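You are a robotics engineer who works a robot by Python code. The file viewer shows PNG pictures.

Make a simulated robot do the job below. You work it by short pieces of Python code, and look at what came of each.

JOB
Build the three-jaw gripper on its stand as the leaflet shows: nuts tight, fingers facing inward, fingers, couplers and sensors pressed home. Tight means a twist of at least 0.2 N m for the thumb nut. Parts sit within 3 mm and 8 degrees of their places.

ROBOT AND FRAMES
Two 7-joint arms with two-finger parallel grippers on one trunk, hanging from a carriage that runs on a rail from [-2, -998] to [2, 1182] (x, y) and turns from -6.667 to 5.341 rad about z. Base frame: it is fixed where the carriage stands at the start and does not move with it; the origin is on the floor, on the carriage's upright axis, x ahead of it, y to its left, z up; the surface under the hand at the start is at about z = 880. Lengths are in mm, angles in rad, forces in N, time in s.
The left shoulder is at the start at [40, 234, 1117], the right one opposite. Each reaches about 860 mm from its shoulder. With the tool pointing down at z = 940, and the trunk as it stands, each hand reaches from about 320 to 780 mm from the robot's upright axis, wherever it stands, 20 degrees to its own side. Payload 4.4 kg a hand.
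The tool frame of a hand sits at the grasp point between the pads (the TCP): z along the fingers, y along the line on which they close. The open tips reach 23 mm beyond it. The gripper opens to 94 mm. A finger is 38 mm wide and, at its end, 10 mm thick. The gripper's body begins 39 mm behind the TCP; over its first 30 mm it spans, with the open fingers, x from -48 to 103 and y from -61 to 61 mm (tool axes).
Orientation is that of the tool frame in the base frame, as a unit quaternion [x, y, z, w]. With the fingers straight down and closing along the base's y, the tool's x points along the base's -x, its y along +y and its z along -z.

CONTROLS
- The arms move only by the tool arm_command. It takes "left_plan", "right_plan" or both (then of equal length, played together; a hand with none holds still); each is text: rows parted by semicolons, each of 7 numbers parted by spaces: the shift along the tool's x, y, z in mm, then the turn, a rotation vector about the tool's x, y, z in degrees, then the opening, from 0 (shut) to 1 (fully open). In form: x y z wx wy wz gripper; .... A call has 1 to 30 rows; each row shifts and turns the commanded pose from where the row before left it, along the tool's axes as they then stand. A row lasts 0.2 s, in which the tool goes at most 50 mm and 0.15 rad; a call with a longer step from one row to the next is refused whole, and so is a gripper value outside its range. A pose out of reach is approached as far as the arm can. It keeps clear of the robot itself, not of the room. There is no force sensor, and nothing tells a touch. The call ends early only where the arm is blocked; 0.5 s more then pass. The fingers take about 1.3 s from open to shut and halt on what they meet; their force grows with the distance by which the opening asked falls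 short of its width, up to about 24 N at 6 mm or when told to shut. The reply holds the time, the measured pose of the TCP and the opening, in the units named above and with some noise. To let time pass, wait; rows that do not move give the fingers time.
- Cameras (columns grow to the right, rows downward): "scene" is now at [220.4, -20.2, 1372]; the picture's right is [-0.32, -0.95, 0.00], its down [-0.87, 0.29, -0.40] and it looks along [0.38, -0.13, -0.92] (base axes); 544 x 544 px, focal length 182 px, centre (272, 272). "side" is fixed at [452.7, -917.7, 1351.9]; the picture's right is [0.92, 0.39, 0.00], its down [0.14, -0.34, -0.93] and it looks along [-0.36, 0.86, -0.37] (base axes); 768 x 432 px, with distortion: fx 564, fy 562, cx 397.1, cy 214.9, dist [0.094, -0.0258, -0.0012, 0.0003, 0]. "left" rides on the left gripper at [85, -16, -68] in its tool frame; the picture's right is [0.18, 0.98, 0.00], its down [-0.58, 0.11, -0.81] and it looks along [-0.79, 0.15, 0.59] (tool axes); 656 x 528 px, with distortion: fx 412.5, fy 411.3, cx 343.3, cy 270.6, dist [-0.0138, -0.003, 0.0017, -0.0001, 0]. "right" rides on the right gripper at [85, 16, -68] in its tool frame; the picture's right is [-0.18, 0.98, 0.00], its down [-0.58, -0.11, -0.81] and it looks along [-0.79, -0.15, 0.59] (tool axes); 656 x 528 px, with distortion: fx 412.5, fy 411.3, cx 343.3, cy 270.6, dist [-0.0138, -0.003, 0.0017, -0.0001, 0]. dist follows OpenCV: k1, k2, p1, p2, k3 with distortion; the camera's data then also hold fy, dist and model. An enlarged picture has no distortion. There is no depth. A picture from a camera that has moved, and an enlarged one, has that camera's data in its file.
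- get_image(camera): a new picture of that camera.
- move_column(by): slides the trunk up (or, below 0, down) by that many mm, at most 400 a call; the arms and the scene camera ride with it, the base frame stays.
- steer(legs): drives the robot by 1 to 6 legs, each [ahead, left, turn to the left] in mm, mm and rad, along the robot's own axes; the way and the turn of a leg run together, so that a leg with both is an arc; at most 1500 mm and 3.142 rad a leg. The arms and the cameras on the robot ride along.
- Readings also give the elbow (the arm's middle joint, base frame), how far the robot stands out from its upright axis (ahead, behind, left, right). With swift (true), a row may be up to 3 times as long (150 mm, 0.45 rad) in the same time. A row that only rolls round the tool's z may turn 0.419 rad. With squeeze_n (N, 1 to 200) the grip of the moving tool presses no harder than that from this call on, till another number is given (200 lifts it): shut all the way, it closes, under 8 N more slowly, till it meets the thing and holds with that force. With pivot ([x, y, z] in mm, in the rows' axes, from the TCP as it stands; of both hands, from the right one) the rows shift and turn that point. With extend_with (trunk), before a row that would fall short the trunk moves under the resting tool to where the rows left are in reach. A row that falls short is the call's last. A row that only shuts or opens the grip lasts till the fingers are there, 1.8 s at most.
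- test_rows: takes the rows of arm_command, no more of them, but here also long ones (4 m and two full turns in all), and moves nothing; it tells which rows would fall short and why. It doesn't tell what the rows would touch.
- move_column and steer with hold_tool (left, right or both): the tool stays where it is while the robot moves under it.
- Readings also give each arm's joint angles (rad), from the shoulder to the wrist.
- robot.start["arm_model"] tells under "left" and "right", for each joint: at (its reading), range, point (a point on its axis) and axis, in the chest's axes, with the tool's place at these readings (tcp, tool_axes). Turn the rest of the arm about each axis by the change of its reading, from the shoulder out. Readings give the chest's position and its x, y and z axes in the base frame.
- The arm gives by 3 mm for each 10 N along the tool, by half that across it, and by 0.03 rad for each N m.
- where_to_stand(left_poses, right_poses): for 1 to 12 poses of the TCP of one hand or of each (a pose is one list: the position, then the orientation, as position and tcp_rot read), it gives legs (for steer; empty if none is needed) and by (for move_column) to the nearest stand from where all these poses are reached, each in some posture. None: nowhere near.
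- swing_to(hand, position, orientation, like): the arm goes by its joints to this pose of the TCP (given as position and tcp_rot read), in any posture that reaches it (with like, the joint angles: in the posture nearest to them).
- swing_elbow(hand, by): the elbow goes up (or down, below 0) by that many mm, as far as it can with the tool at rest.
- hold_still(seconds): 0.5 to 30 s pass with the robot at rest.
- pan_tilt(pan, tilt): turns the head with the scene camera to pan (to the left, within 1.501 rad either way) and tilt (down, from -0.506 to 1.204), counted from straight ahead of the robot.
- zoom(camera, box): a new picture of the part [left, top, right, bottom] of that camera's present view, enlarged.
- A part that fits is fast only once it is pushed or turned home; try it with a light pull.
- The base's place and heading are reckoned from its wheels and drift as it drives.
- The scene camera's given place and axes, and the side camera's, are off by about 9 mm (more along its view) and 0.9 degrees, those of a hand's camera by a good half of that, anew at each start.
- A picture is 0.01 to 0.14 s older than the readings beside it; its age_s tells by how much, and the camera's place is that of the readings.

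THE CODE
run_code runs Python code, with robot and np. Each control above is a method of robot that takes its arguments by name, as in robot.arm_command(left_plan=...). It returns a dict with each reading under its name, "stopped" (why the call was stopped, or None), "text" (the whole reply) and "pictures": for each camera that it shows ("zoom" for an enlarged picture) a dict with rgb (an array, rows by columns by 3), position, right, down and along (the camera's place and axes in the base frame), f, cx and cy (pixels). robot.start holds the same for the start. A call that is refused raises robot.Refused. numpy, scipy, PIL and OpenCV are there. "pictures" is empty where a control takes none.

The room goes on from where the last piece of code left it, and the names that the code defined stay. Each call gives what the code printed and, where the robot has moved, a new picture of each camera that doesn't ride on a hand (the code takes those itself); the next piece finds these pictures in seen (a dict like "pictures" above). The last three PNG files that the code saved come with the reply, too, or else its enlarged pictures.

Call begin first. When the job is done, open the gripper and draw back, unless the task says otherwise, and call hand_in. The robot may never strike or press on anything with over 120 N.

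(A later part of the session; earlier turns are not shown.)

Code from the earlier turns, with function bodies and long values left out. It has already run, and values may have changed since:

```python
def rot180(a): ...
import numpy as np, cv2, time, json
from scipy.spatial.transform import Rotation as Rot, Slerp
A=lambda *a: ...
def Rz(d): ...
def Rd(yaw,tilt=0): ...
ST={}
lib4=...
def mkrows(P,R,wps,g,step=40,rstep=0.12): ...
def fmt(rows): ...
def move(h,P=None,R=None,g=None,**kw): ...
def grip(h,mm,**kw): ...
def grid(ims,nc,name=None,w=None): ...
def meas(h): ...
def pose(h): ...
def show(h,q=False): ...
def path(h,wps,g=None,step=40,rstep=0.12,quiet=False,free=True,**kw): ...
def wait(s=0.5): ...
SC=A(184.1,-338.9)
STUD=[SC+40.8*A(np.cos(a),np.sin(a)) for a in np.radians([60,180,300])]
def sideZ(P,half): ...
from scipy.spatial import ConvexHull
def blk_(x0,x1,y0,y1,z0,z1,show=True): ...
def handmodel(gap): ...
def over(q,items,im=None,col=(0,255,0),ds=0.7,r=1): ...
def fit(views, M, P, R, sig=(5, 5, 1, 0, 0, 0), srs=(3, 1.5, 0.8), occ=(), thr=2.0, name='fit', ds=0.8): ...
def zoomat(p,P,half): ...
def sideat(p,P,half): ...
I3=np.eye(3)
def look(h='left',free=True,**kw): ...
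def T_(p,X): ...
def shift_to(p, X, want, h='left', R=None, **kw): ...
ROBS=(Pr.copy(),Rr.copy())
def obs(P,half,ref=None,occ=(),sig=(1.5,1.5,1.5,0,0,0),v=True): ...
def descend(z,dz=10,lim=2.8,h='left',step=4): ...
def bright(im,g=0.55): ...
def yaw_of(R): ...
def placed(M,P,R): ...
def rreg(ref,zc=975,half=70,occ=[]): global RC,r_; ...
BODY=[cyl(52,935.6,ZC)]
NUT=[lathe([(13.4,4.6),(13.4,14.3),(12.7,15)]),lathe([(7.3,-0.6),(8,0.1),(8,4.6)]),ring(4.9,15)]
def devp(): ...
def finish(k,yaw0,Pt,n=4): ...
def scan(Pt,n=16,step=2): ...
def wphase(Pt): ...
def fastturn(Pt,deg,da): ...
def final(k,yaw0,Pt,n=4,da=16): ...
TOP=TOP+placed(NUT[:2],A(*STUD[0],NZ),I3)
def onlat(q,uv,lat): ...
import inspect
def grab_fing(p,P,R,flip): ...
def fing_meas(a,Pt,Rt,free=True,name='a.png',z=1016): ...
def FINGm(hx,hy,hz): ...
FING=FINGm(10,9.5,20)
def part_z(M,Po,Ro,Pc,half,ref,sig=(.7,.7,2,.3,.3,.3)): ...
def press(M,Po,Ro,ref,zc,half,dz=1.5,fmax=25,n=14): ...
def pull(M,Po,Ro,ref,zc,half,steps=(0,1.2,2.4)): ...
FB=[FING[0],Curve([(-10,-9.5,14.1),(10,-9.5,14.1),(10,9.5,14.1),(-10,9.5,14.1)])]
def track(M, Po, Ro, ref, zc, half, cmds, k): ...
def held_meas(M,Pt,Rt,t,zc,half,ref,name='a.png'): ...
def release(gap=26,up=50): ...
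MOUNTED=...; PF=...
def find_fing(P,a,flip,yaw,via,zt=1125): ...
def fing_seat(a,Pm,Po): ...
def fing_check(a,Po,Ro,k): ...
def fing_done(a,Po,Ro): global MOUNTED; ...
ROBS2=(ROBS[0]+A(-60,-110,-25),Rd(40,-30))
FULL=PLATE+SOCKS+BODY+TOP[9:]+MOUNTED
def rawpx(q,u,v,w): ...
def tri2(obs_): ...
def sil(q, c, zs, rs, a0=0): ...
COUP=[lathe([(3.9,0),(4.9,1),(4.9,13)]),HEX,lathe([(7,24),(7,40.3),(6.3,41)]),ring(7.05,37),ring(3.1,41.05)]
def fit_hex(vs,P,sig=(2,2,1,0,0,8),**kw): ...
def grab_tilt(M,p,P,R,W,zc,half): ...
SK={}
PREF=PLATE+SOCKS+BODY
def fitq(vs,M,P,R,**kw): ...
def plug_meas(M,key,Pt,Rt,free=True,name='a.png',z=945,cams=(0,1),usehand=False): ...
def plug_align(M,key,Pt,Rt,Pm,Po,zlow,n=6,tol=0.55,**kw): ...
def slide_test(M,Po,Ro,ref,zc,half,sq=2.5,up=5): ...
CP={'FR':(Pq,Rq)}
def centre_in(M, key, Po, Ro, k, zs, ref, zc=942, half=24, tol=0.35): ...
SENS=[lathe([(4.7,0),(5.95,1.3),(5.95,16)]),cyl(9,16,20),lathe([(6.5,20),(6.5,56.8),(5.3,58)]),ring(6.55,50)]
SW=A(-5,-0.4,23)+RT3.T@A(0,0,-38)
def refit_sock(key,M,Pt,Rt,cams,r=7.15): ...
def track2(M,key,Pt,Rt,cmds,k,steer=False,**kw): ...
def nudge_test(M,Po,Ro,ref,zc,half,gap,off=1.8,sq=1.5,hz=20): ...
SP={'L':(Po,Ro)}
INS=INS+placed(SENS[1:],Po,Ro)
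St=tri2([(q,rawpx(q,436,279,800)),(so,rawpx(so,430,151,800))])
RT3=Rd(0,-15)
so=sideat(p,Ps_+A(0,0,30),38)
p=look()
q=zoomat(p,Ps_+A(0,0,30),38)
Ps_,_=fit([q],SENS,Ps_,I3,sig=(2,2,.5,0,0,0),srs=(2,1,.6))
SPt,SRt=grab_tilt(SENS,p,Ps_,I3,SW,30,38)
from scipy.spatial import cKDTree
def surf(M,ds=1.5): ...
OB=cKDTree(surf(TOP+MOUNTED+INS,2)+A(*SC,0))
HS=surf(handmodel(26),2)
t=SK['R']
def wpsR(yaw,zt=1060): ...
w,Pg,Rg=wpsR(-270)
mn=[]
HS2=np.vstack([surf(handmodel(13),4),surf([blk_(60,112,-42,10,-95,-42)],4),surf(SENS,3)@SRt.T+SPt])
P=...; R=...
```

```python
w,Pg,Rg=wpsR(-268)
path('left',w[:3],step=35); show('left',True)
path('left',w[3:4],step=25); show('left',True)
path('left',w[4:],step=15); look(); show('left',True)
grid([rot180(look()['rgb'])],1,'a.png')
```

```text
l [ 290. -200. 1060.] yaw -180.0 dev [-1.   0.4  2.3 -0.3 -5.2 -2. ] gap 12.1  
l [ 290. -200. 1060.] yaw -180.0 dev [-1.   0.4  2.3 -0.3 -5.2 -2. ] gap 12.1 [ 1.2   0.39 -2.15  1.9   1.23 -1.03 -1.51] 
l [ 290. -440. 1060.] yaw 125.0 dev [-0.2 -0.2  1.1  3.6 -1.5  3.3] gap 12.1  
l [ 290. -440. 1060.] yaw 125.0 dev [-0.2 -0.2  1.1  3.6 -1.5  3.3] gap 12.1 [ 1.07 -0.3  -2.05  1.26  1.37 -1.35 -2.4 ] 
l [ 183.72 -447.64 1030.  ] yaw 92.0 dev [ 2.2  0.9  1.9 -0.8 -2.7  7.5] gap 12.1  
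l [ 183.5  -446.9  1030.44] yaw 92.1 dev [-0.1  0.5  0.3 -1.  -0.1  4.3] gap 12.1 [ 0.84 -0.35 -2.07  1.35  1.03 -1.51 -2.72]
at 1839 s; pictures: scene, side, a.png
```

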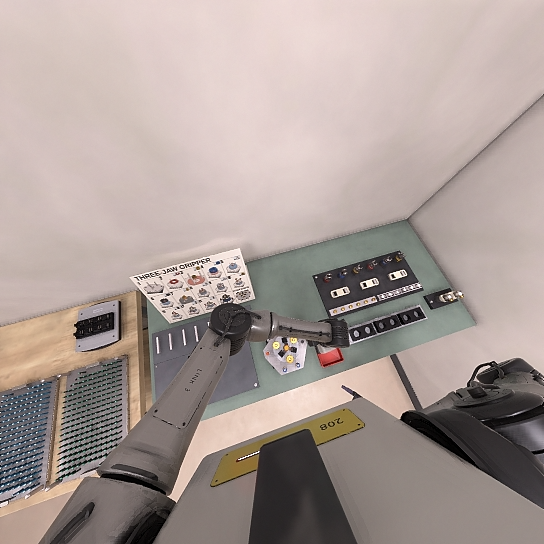

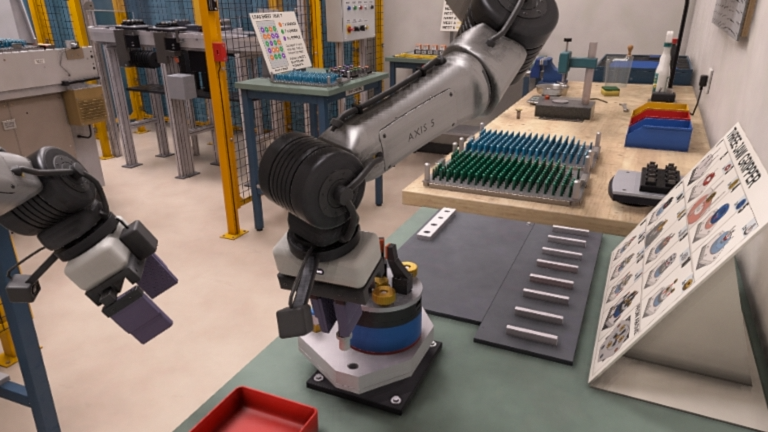

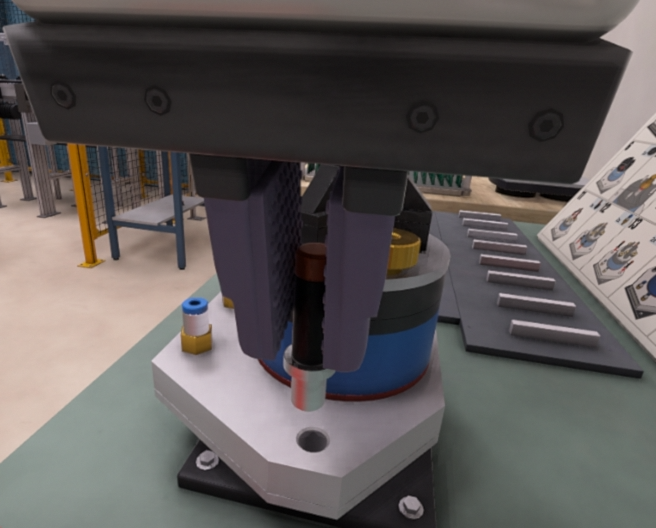

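```python
show('left',True)
t=SK['R']; Rg=Rd(-268,-15); Pg=A(*t,943)-Rg@SPt
path('left',[((Pg[0],Pg[1],1018),Rg,6)],quiet=True); look()
move('left',Pg,Rg,step=5); look(); show('left',True)
tn=refit_sock('R',SENS,SPt,SRt,(0,1)); print(tn-SK['R'])
if np.linalg.norm(tn-SK['R'])<1: SK['R']=tn
kw=dict(cams=(0,1),usehand=False,z=948)
Pm,Po,Ro=plug_meas(SENS,'R',SPt,SRt,name='b.png',**kw)
```

```text
l [ 183.46 -446.6  1030.61] yaw 92.2 dev [-0.   0.2  0.1 -0.3 -0.   2.8] gap 12.1 [ 0.84 -0.35 -2.07  1.35  1.03 -1.51 -2.72] 
l [ 183.72 -427.64 1001.49] yaw 92.0 dev [ 0.5  0.   0.7 -2.2  0.1 -3.5] gap 12.1  
l [ 183.38 -428.26 1001.8 ] yaw 91.9 dev [-0.2 -0.4  0.2 -1.1 -0.1 -2. ] gap 12.1 [ 0.81 -0.31 -2.11  1.33  0.99 -1.46 -2.74] 
left [ 184.17 -416.41  935.6 ] rot [0. 0. 0.] n 105 med 0.13
right [ 184.54 -416.85  935.6 ] rot [0. 0. 0.] n 144 med 0.06
side [ 184.03 -416.47  935.6 ] rot [0. 0. 0.] n 110 med 0.09
fit [ 184.17 -416.49  935.6 ] rot [0. 0. 0.] n 357 med 0.13
[0.39 0.05]
hand offset [ 0.12 -1.07] z 943.2  outside [-0.03 -1.88] z 943.1 axis [-0.  0.] 261 0.08
at 1843 s; pictures: scene, side, c.png, b.png
```

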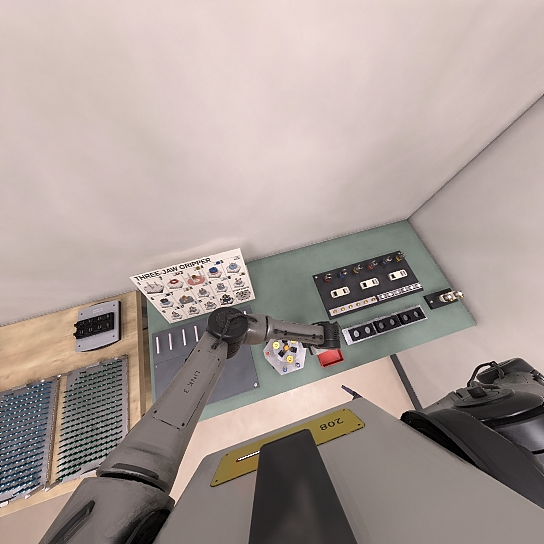

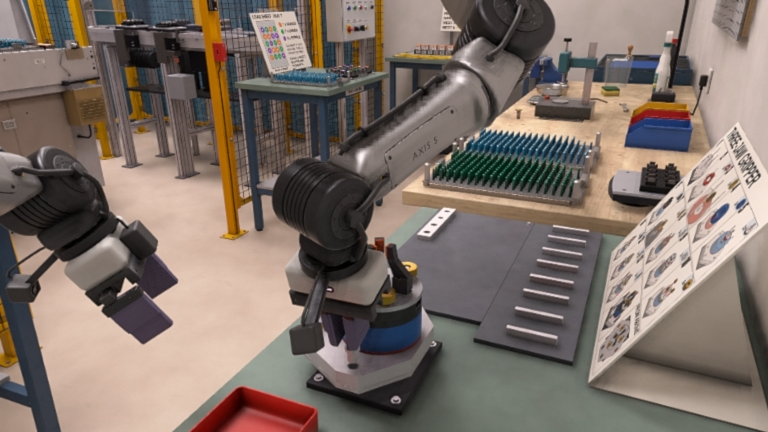

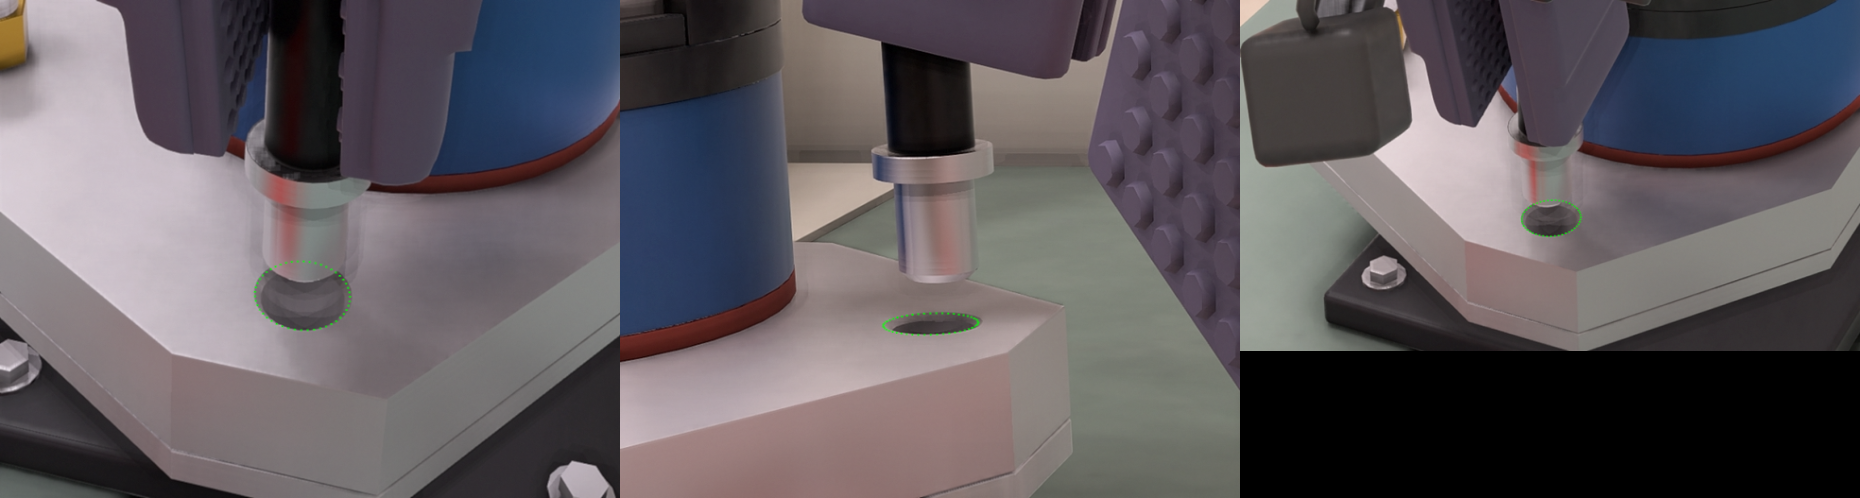

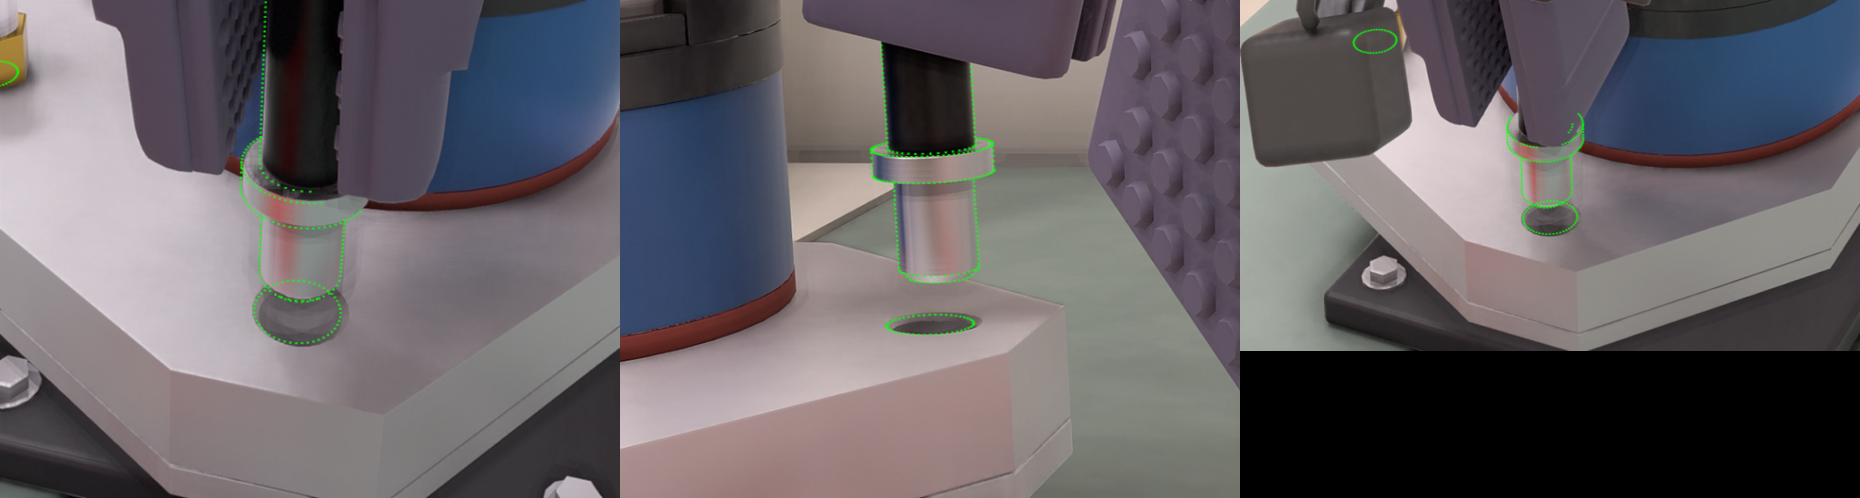

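```python
SK['R']=A(184.15,-416.7); SPt=SPt+pose('left')[1].T@(Po-Pm)*0.8
ok,Po,Ro=plug_align(SENS,'R',SPt,SRt,Pm,Po,938.3,n=5,**kw); print(ok)
if ok:
    k=0.5*(pose('left')[0][2]+meas('left')[0][2])-Po[2]; print('k',k)
    ok=descend(931+k,dz=2,step=2,lim=2.5)
    if ok: Po,Ro=track2(SENS,'R',SPt,SRt,[z+k for z in(929,927,925,923.5,922.3)],k,steer=True,**kw)
```

```text
hand offset [-0.62  0.21] z 938.4  outside [-0.61  0.02] z 938.5 axis [-0.  0.] 271 0.08
hand offset [0.39 0.03] z 938.3  outside [ 0.43 -0.23] z 938.4 axis [-0.  0.] 271 0.11
True
k 58.83550864753613
down at 989.8 [ 0.5 -0.8 -0.2  0.1  0.1  0.2]
cmd 987.8 off [ 0.28 -0.37] z 928.18 axis [-1.  2.] give -0.8 [ 0.3 -0.6 -1.1  0.7  0.  -0.3]
cmd 985.8 off [-0.13 -0.04] z 926.57 axis [-3.  1.] give -0.4 [-0.4 -0.3 -0.6  0.2 -1.8  0.1]
cmd 983.8 off [-0.05 -0.08] z 924.51 axis [-3.  2.] give -0.5 [-0.3 -0.5  0.1  0.2 -1.1  0.3]
cmd 982.3 off [0.11 0.03] z 923.36 axis [-1.  1.] give -0.1 [-0.5 -0.3  0.6  0.9 -0.7 -0.2]
cmd 981.1 off [-0.1  -0.16] z 921.91 axis [-2.  2.] give -0.4 [-0.6 -1.2 -0.   0.8 -1.4 -0. ]
at 1853 s; pictures: scene, side, b.png, a.png
```

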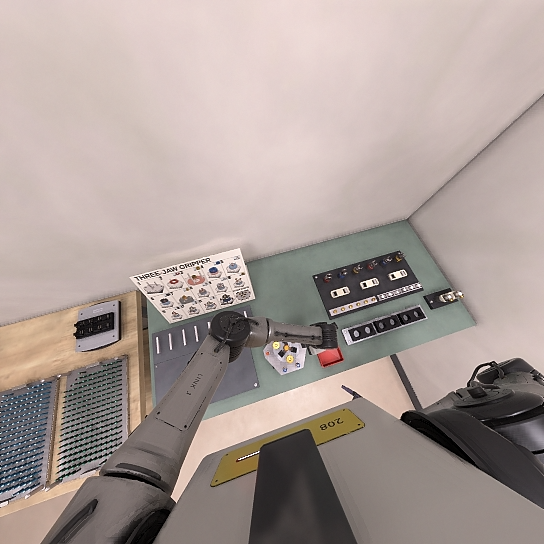

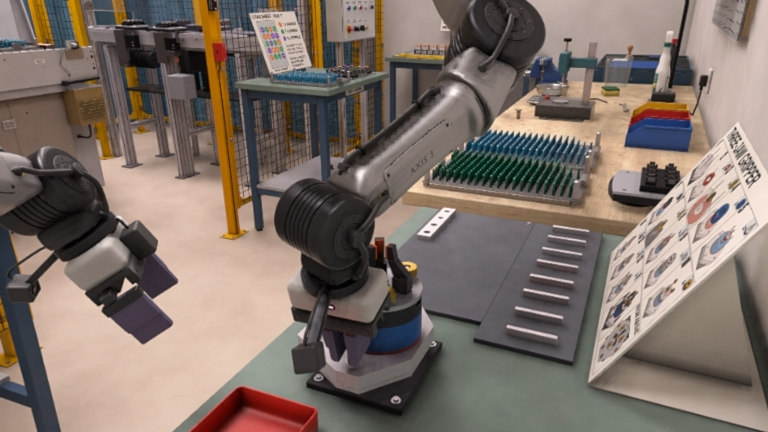

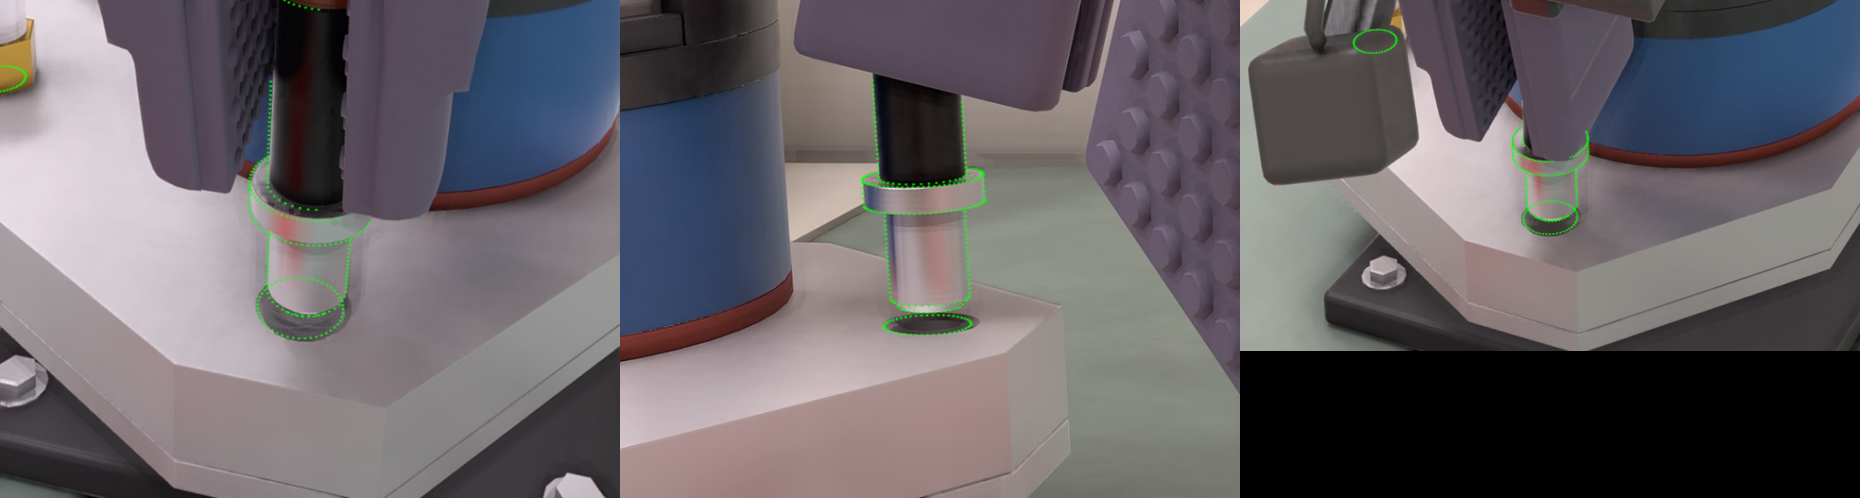

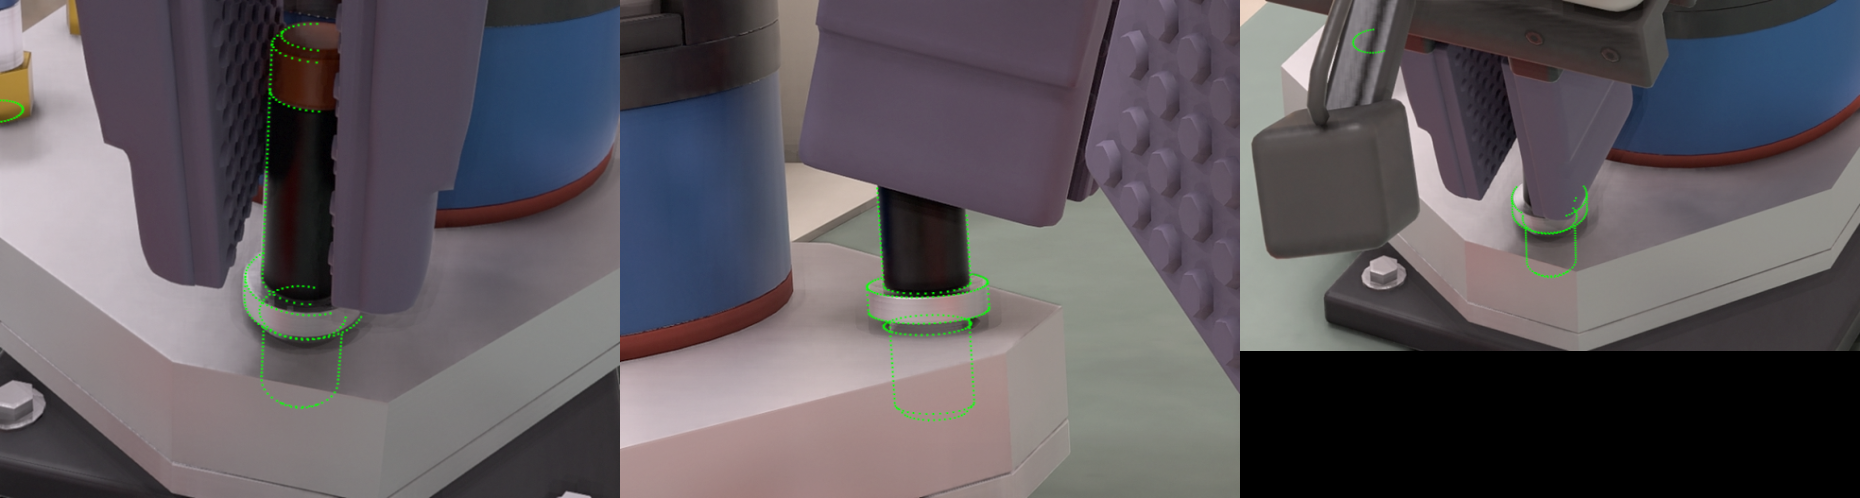

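```python
k=59.2
Po,Ro=track2(SENS,'R',SPt,SRt,[980,979,978,977,976,975,978.1],k,name='b.png',**kw)
if abs(Po[2]-920)<0.5:
    rk=nudge_test(SENS[1:],Po,Ro,PREF+INS,955,30,23,off=1.1,hz=40)
```

```text
cmd 980.0 off [ 0.21 -0.01] z 920.74 axis [-0.  1.] give -0.1 [-0.1 -1.  -0.1  0.3 -0.2  0.2]
cmd 979.0 off [ 0.32 -0.34] z 919.93 axis [-2.  1.] give 0.1 [ 0.6 -0.8 -0.5  0.8 -1.6 -1.5]
cmd 978.0 off [ 0.53 -0.23] z 919.88 axis [-1. -1.] give 1.1 [ 0.6 -0.9  0.4  2.1 -0.9 -1.5]
cmd 977.0 off [ 0.57 -0.19] z 919.83 axis [ 1. -2.] give 2.0 [-0.2 -1.1  2.7  2.4  0.6 -1.5]
cmd 976.0 off [ 0.52 -0.2 ] z 919.89 axis [-0. -2.] give 3.1 [ 0.4 -1.6  2.3  4.  -0.7  6. ]
cmd 975.0 off [ 0.56 -0.1 ] z 919.82 axis [ 1. -4.] give 4.0 [ 0.4 -1.5  3.3  4.4 -0.1  6.1]
cmd 978.1 off [ 0.54 -0.16] z 919.84 axis [-1. -0.] give 0.9 [ 0.4 -1.1  0.8  1.6 -1.1  5.9]
gap 23.1
side 0 gap 23.1 point up [ 184.58 -416.78  959.86] axis [1. 1.] [-0.5  0.7 -0.4  1.8 -1.8  6.5]
gap 13.0
side 1 gap 13.0 point up [ 184.61 -416.88  959.88] axis [ 0. -1.] [ 1.3 -0.7  0.4  0.3 -5.5  7.8]
gap 22.7
gap 12.8
side -1 gap 12.8 point up [ 184.65 -416.96  959.86] axis [ 0. -2.] [-0.7 -0.7  0.4  1.1 -2.6  7.9]
gap 22.9
side 0 gap 22.9 point up [ 184.63 -416.81  959.87] axis [0. 0.] [-0.4  0.4 -0.2  1.3 -1.7  5.7]
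rock 0.03
at 1875 s; pictures: scene, side, b.png, a.png
```

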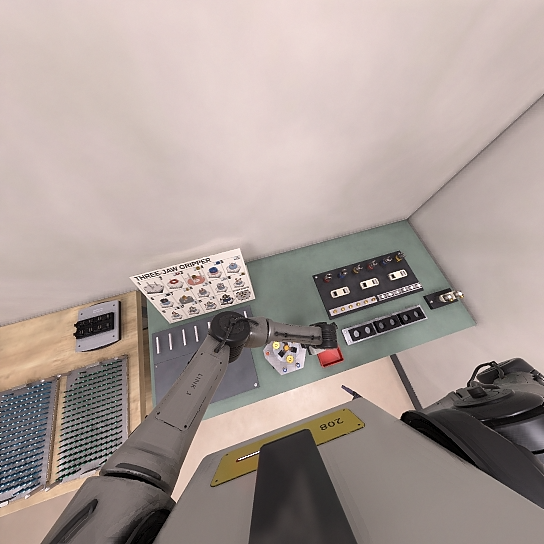

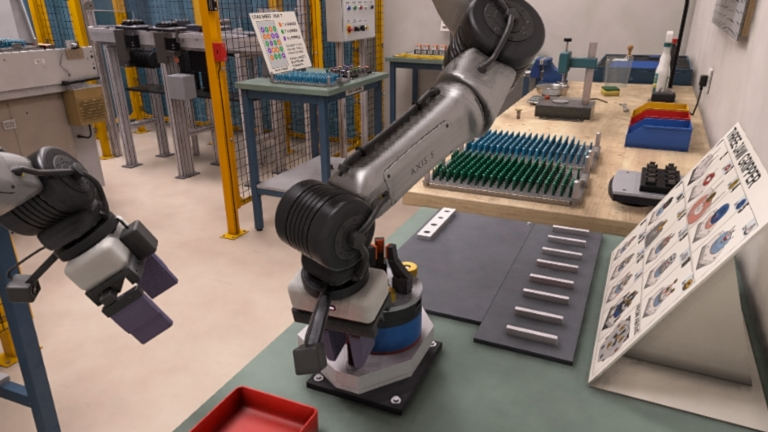

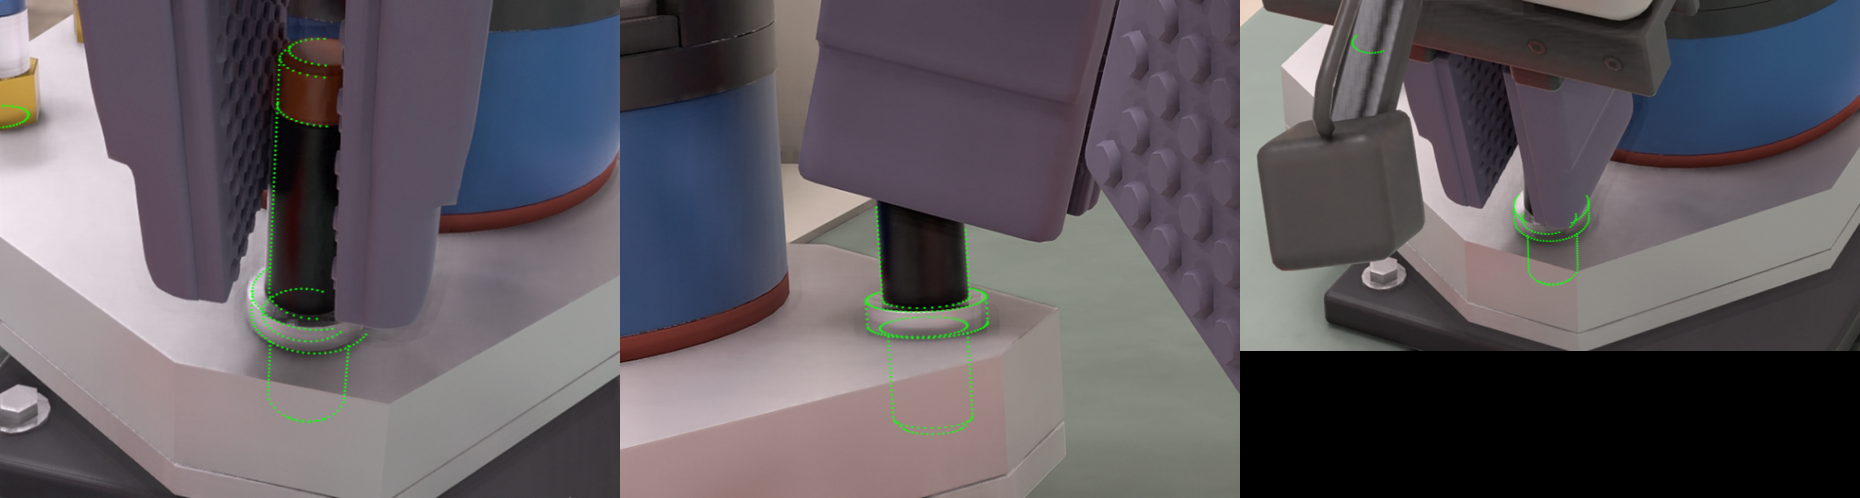

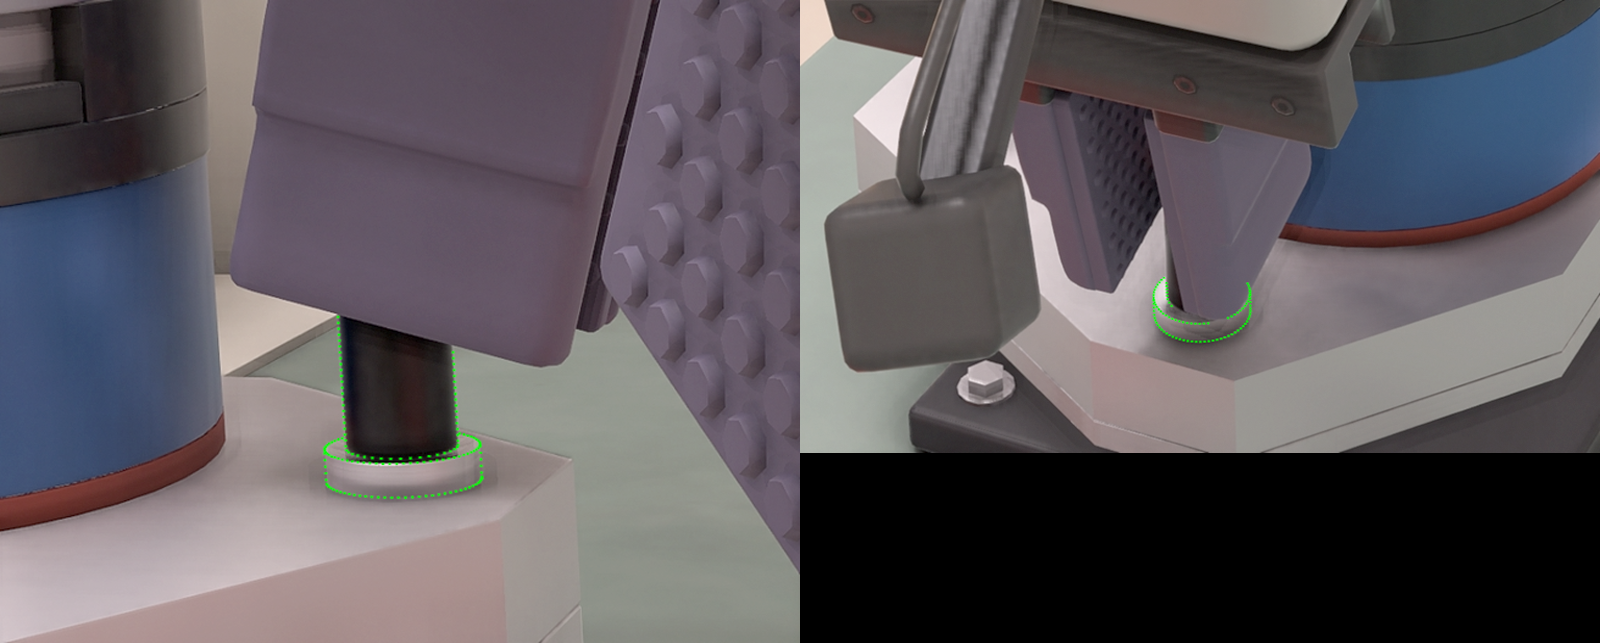

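```python
SP['R']=(Po,Ro); INS=INS+placed(SENS[1:],Po,Ro)
grip('left',26,squeeze_n=200); wait(0.6); assert ST['left_finger_gap']>22
P=pose('left')[0]
path('left',[(P+A(0,-4,35),None,6),((P[0],P[1]-28,1045),None,12)],free=False)
p=look(); v1=rot180(p['rgb'])
path('left',[((290,-445,1065),Rd(-235,-15)),((295,-200,1070),Rd(-180,-15)),((240,-90,1080),Rd(-90,-15))],step=25); show('left',True)
qq=rreg(FULL,zc=975,half=90)
so=sideZ(A(*SC,985),75)
grid([v1,rot180(qq['rgb']),so['rgb']],3,'a.png',w=660)
```

```text
gap 25.7
l [ 183.74 -453.99 1045.  ] yaw 91.8 dev [ 1.3 -0.4 -0.8  1.5 -2.4  8.4] gap 25.7  
l [ 240.  -90. 1080.] yaw -90.0 dev [ 0.2  1.8  0.6  2.2 -0.7  5.8] gap 25.7  
l [ 240.  -90. 1080.] yaw -90.0 dev [ 0.2  1.8  0.6  2.2 -0.7  5.8] gap 25.7 [ 0.35  0.97 -1.29  2.24  0.67 -1.15 -0.33] 
rreg [ 184.65 -338.78  969.06] rot [ 0.12 -0.02  0.  ] n 1467 med 0.19
at 1886 s; pictures: scene, side, a.png
```

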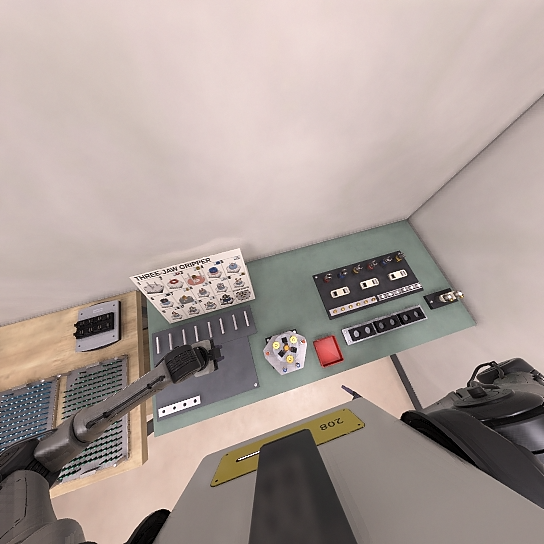

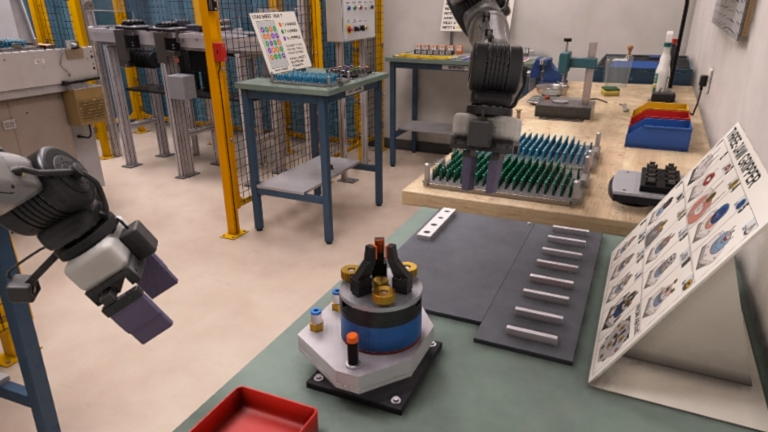

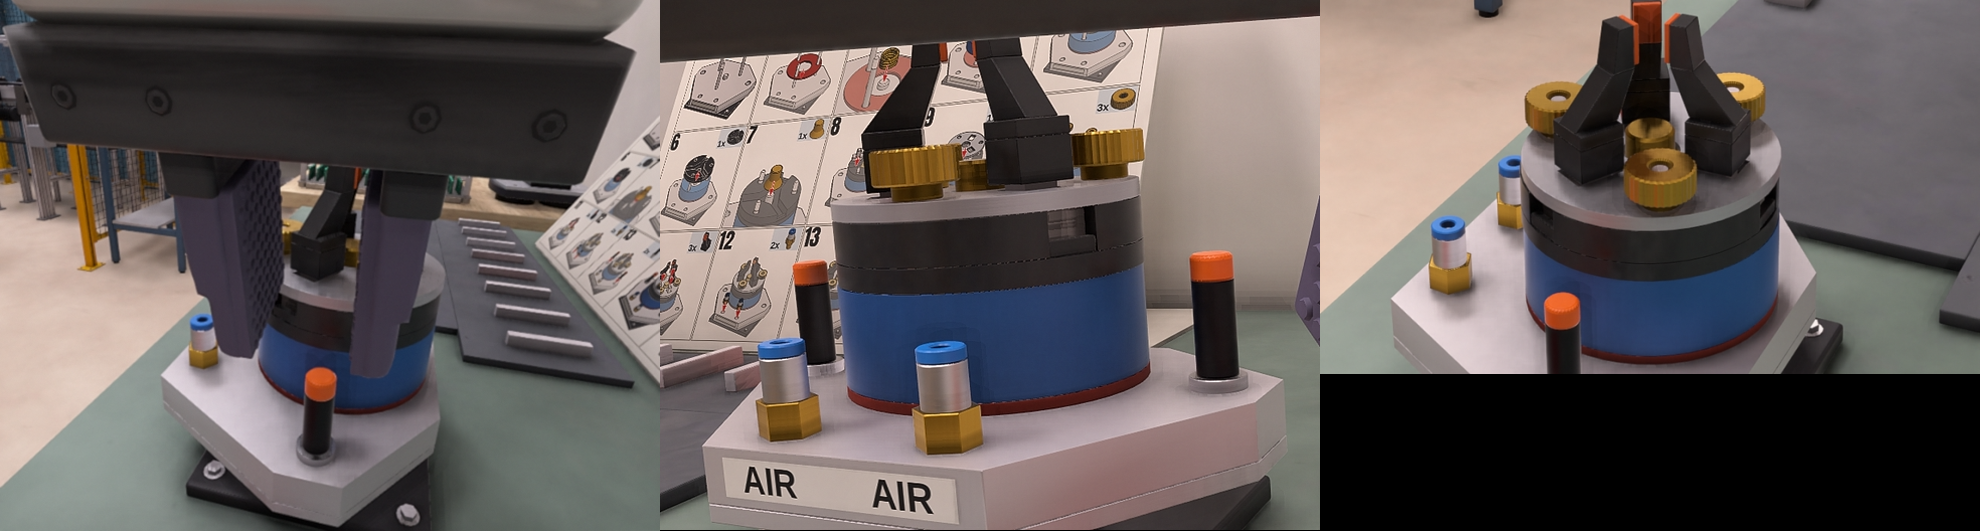

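```python
ALL=TOP+PREF
O2=obs((*SC,975),85,FULL,v=False)
for kk,(P,R) in CP.items():
    Pq,Rq,n,m=fitq(O2,COUP[1:],P,R,sig=(1,1,1,1,1,3),srs=(1.5,1,.6),occ=[(BODY,A(*SC,0),I3)]); print('coupler',kk,Pq[:2]-SK[kk],'z %.2f'%Pq[2],'tilt %.2f'%np.degrees(np.arccos(Rq[2,2])),'hex %.1f'%yaw_of(Rq),m)
for kk,(P,R) in SP.items():
    Pq,Rq,n,m=fitq(O2,SENS[1:],P,I3,sig=(.5,.5,1,1,1,0),srs=(1.5,1,.6),occ=[(BODY+INS[:8],A(*SC,0),I3)]); print('sensor',kk,Pq[:2]-SK[kk],'z %.2f'%Pq[2],'tilt %.2f'%np.degrees(np.arccos(Rq[2,2])),m)
move('right',*ROBS,step=15); rreg(FULL)
for a,(P,R) in PF.items():
    others=sum([placed(FING,*PF[b]) for b in PF if b!=a],[]); zs=[]
    for i in range(3):
        Pq,Rq,O3=part_z(FB,P,R,(*P[:2],1012),22,TOP+others); zs.append(Pq[2])
    print('finger',a,'r,lat',(Rz(-a)@(Pq-A(*SC,0)))[:2],'z',np.round(zs,2),'rot',np.degrees(Rot.from_matrix(Rq@Rz(-a-180)).as_rotvec()))
O3=obs((*SC,1022),50,TOP+MOUNTED,v=False)
for i in range(3):
    Pq,Rq,n,m=fitq(O3,NUT,A(*STUD[i][:2],1001.7),I3,sig=(1,1,1.5,.5,.5,0),srs=(1.5,1,.6),occ=[(MOUNTED,A(*SC,0),I3)]); print('nut',i,Pq[:2]-STUD[i][:2],'z %.2f'%Pq[2],m)
zt_=robot.zoom(camera='scene',box=[241,307,331,397])['pictures']['zoom']
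grid([rot180(O3[0]['rgb']),O3[1]['rgb'],zt_['rgb']],3,'a.png',w=660)
```

```text
coupler FR [-0.07 -0.45] z 923.25 tilt 0.11 hex 52.7 0.09
coupler FL [-0.05 -0.17] z 923.17 tilt 0.19 hex 60.3 0.09
sensor L [-0.35  0.3 ] z 920.09 tilt 0.12 0.18
sensor R [ 0.3  -0.08] z 920.08 tilt 0.60 0.15
r [   6.59 -363.23 1031.61] yaw 20.0 dev [ 0.6 -0.6 -1.2 -2.4 -0.8  2. ] gap 94.0  
rreg [ 185.44 -338.26  968.54] rot [ 0.09 -0.03  0.  ] n 1185 med 0.18
finger 240 r,lat [29.49  0.12] z [1003.54 1003.54 1003.55] rot [-0.2   0.32 -0.34]
finger 120 r,lat [28.58 -0.36] z [1003.56 1003.58 1003.57] rot [ 0.33 -0.13 -0.05]
finger 0 r,lat [29.14 -0.7 ] z [1003.44 1003.44 1003.45] rot [ 0.38  0.08 -0.31]
nut 0 [0.1  0.43] z 1002.29 0.08
nut 1 [-0.25  0.11] z 1002.36 0.08
nut 2 [-0.15 -0.24] z 1002.42 0.09
at 1889 s; pictures: scene, side, a.png
```

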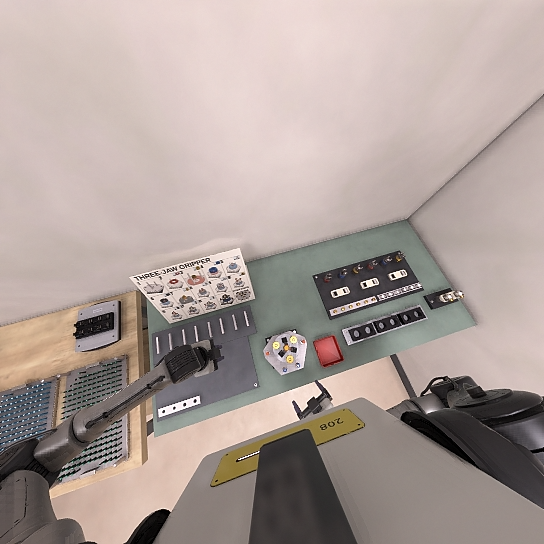

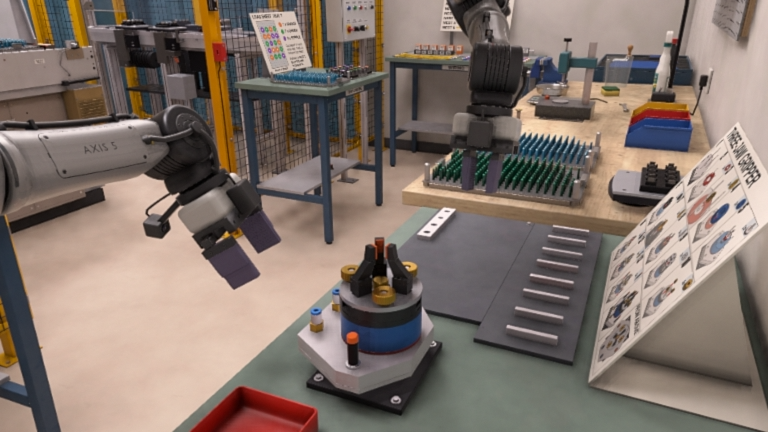

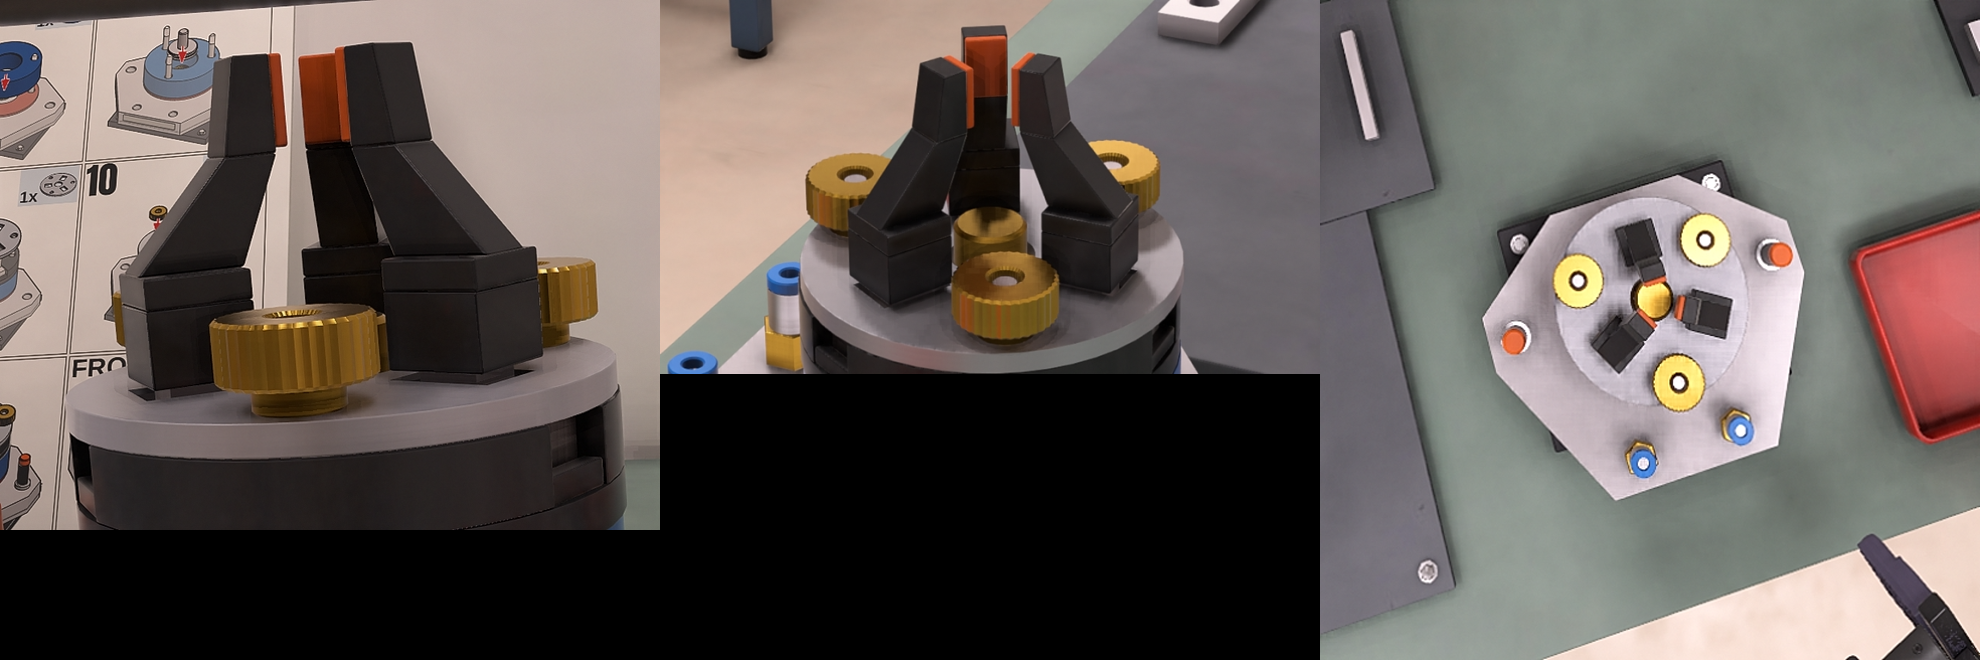

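```python
print('nut model top',max(m.a[:,2].max() for m in NUT),'-> nut tops',1002.35+max(m.a[:,2].max() for m in NUT))
move('right',ROBS2[0]+A(0,-20,70),ROBS2[1],g=1.0,step=20)
move('left',(200,-20,1130),Rd(-80,-10),g=1.0,step=25)
wait(3); show('left'); show('right')
so=sideZ(A(*SC,985),100); zt_=robot.zoom(camera='scene',box=[140,290,350,440])['pictures']['zoom']
grid([so['rgb'],zt_['rgb']],2,'a.png',w=900)
```

```text
nut model top 15.0 -> nut tops 1017.35
r [ -53.41 -493.23 1076.61] yaw 40.0 dev [ 0.2 -0.8 -0.9  4.6  0.8 -6.4] gap 94.0  
l [ 200.  -20. 1130.] yaw -80.0 dev [-0.5  0.6  1.7 -1.3 -4.3  4.8] gap 93.9  
l [ 200.  -20. 1130.] yaw -80.0 dev [-0.6  0.6  1.7  1.5 -4.1  4.8] gap 93.9  
r [ -53.41 -493.23 1076.61] yaw 40.0 dev [ 0.5 -0.8 -1.2  5.4 -1.5 -5.9] gap 94.0
at 1895 s; pictures: scene, side, a.png
```

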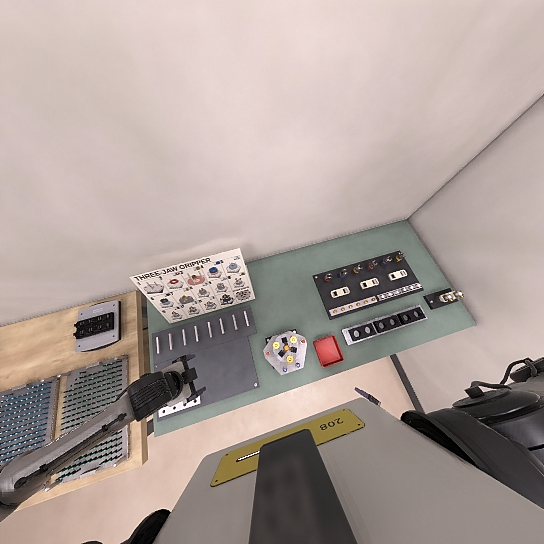

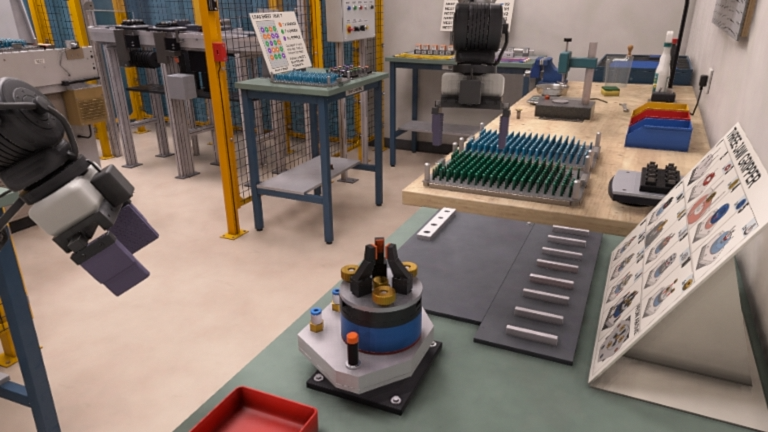

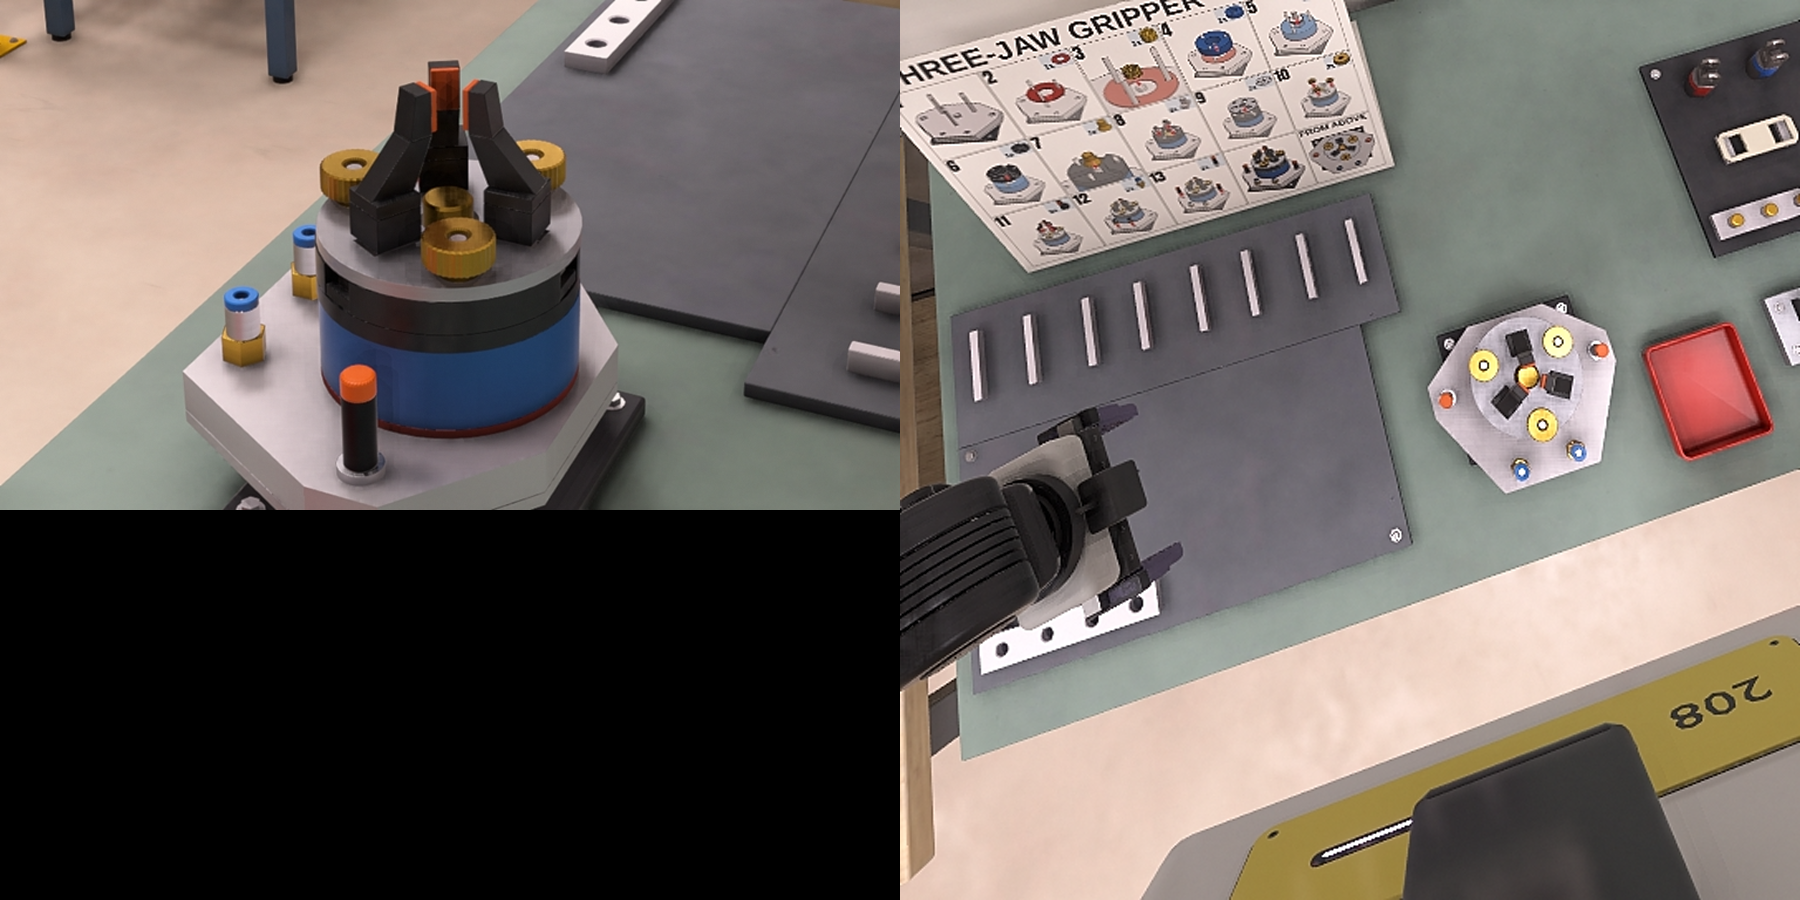

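Request:
hand_in()

```text
Handed in.
```

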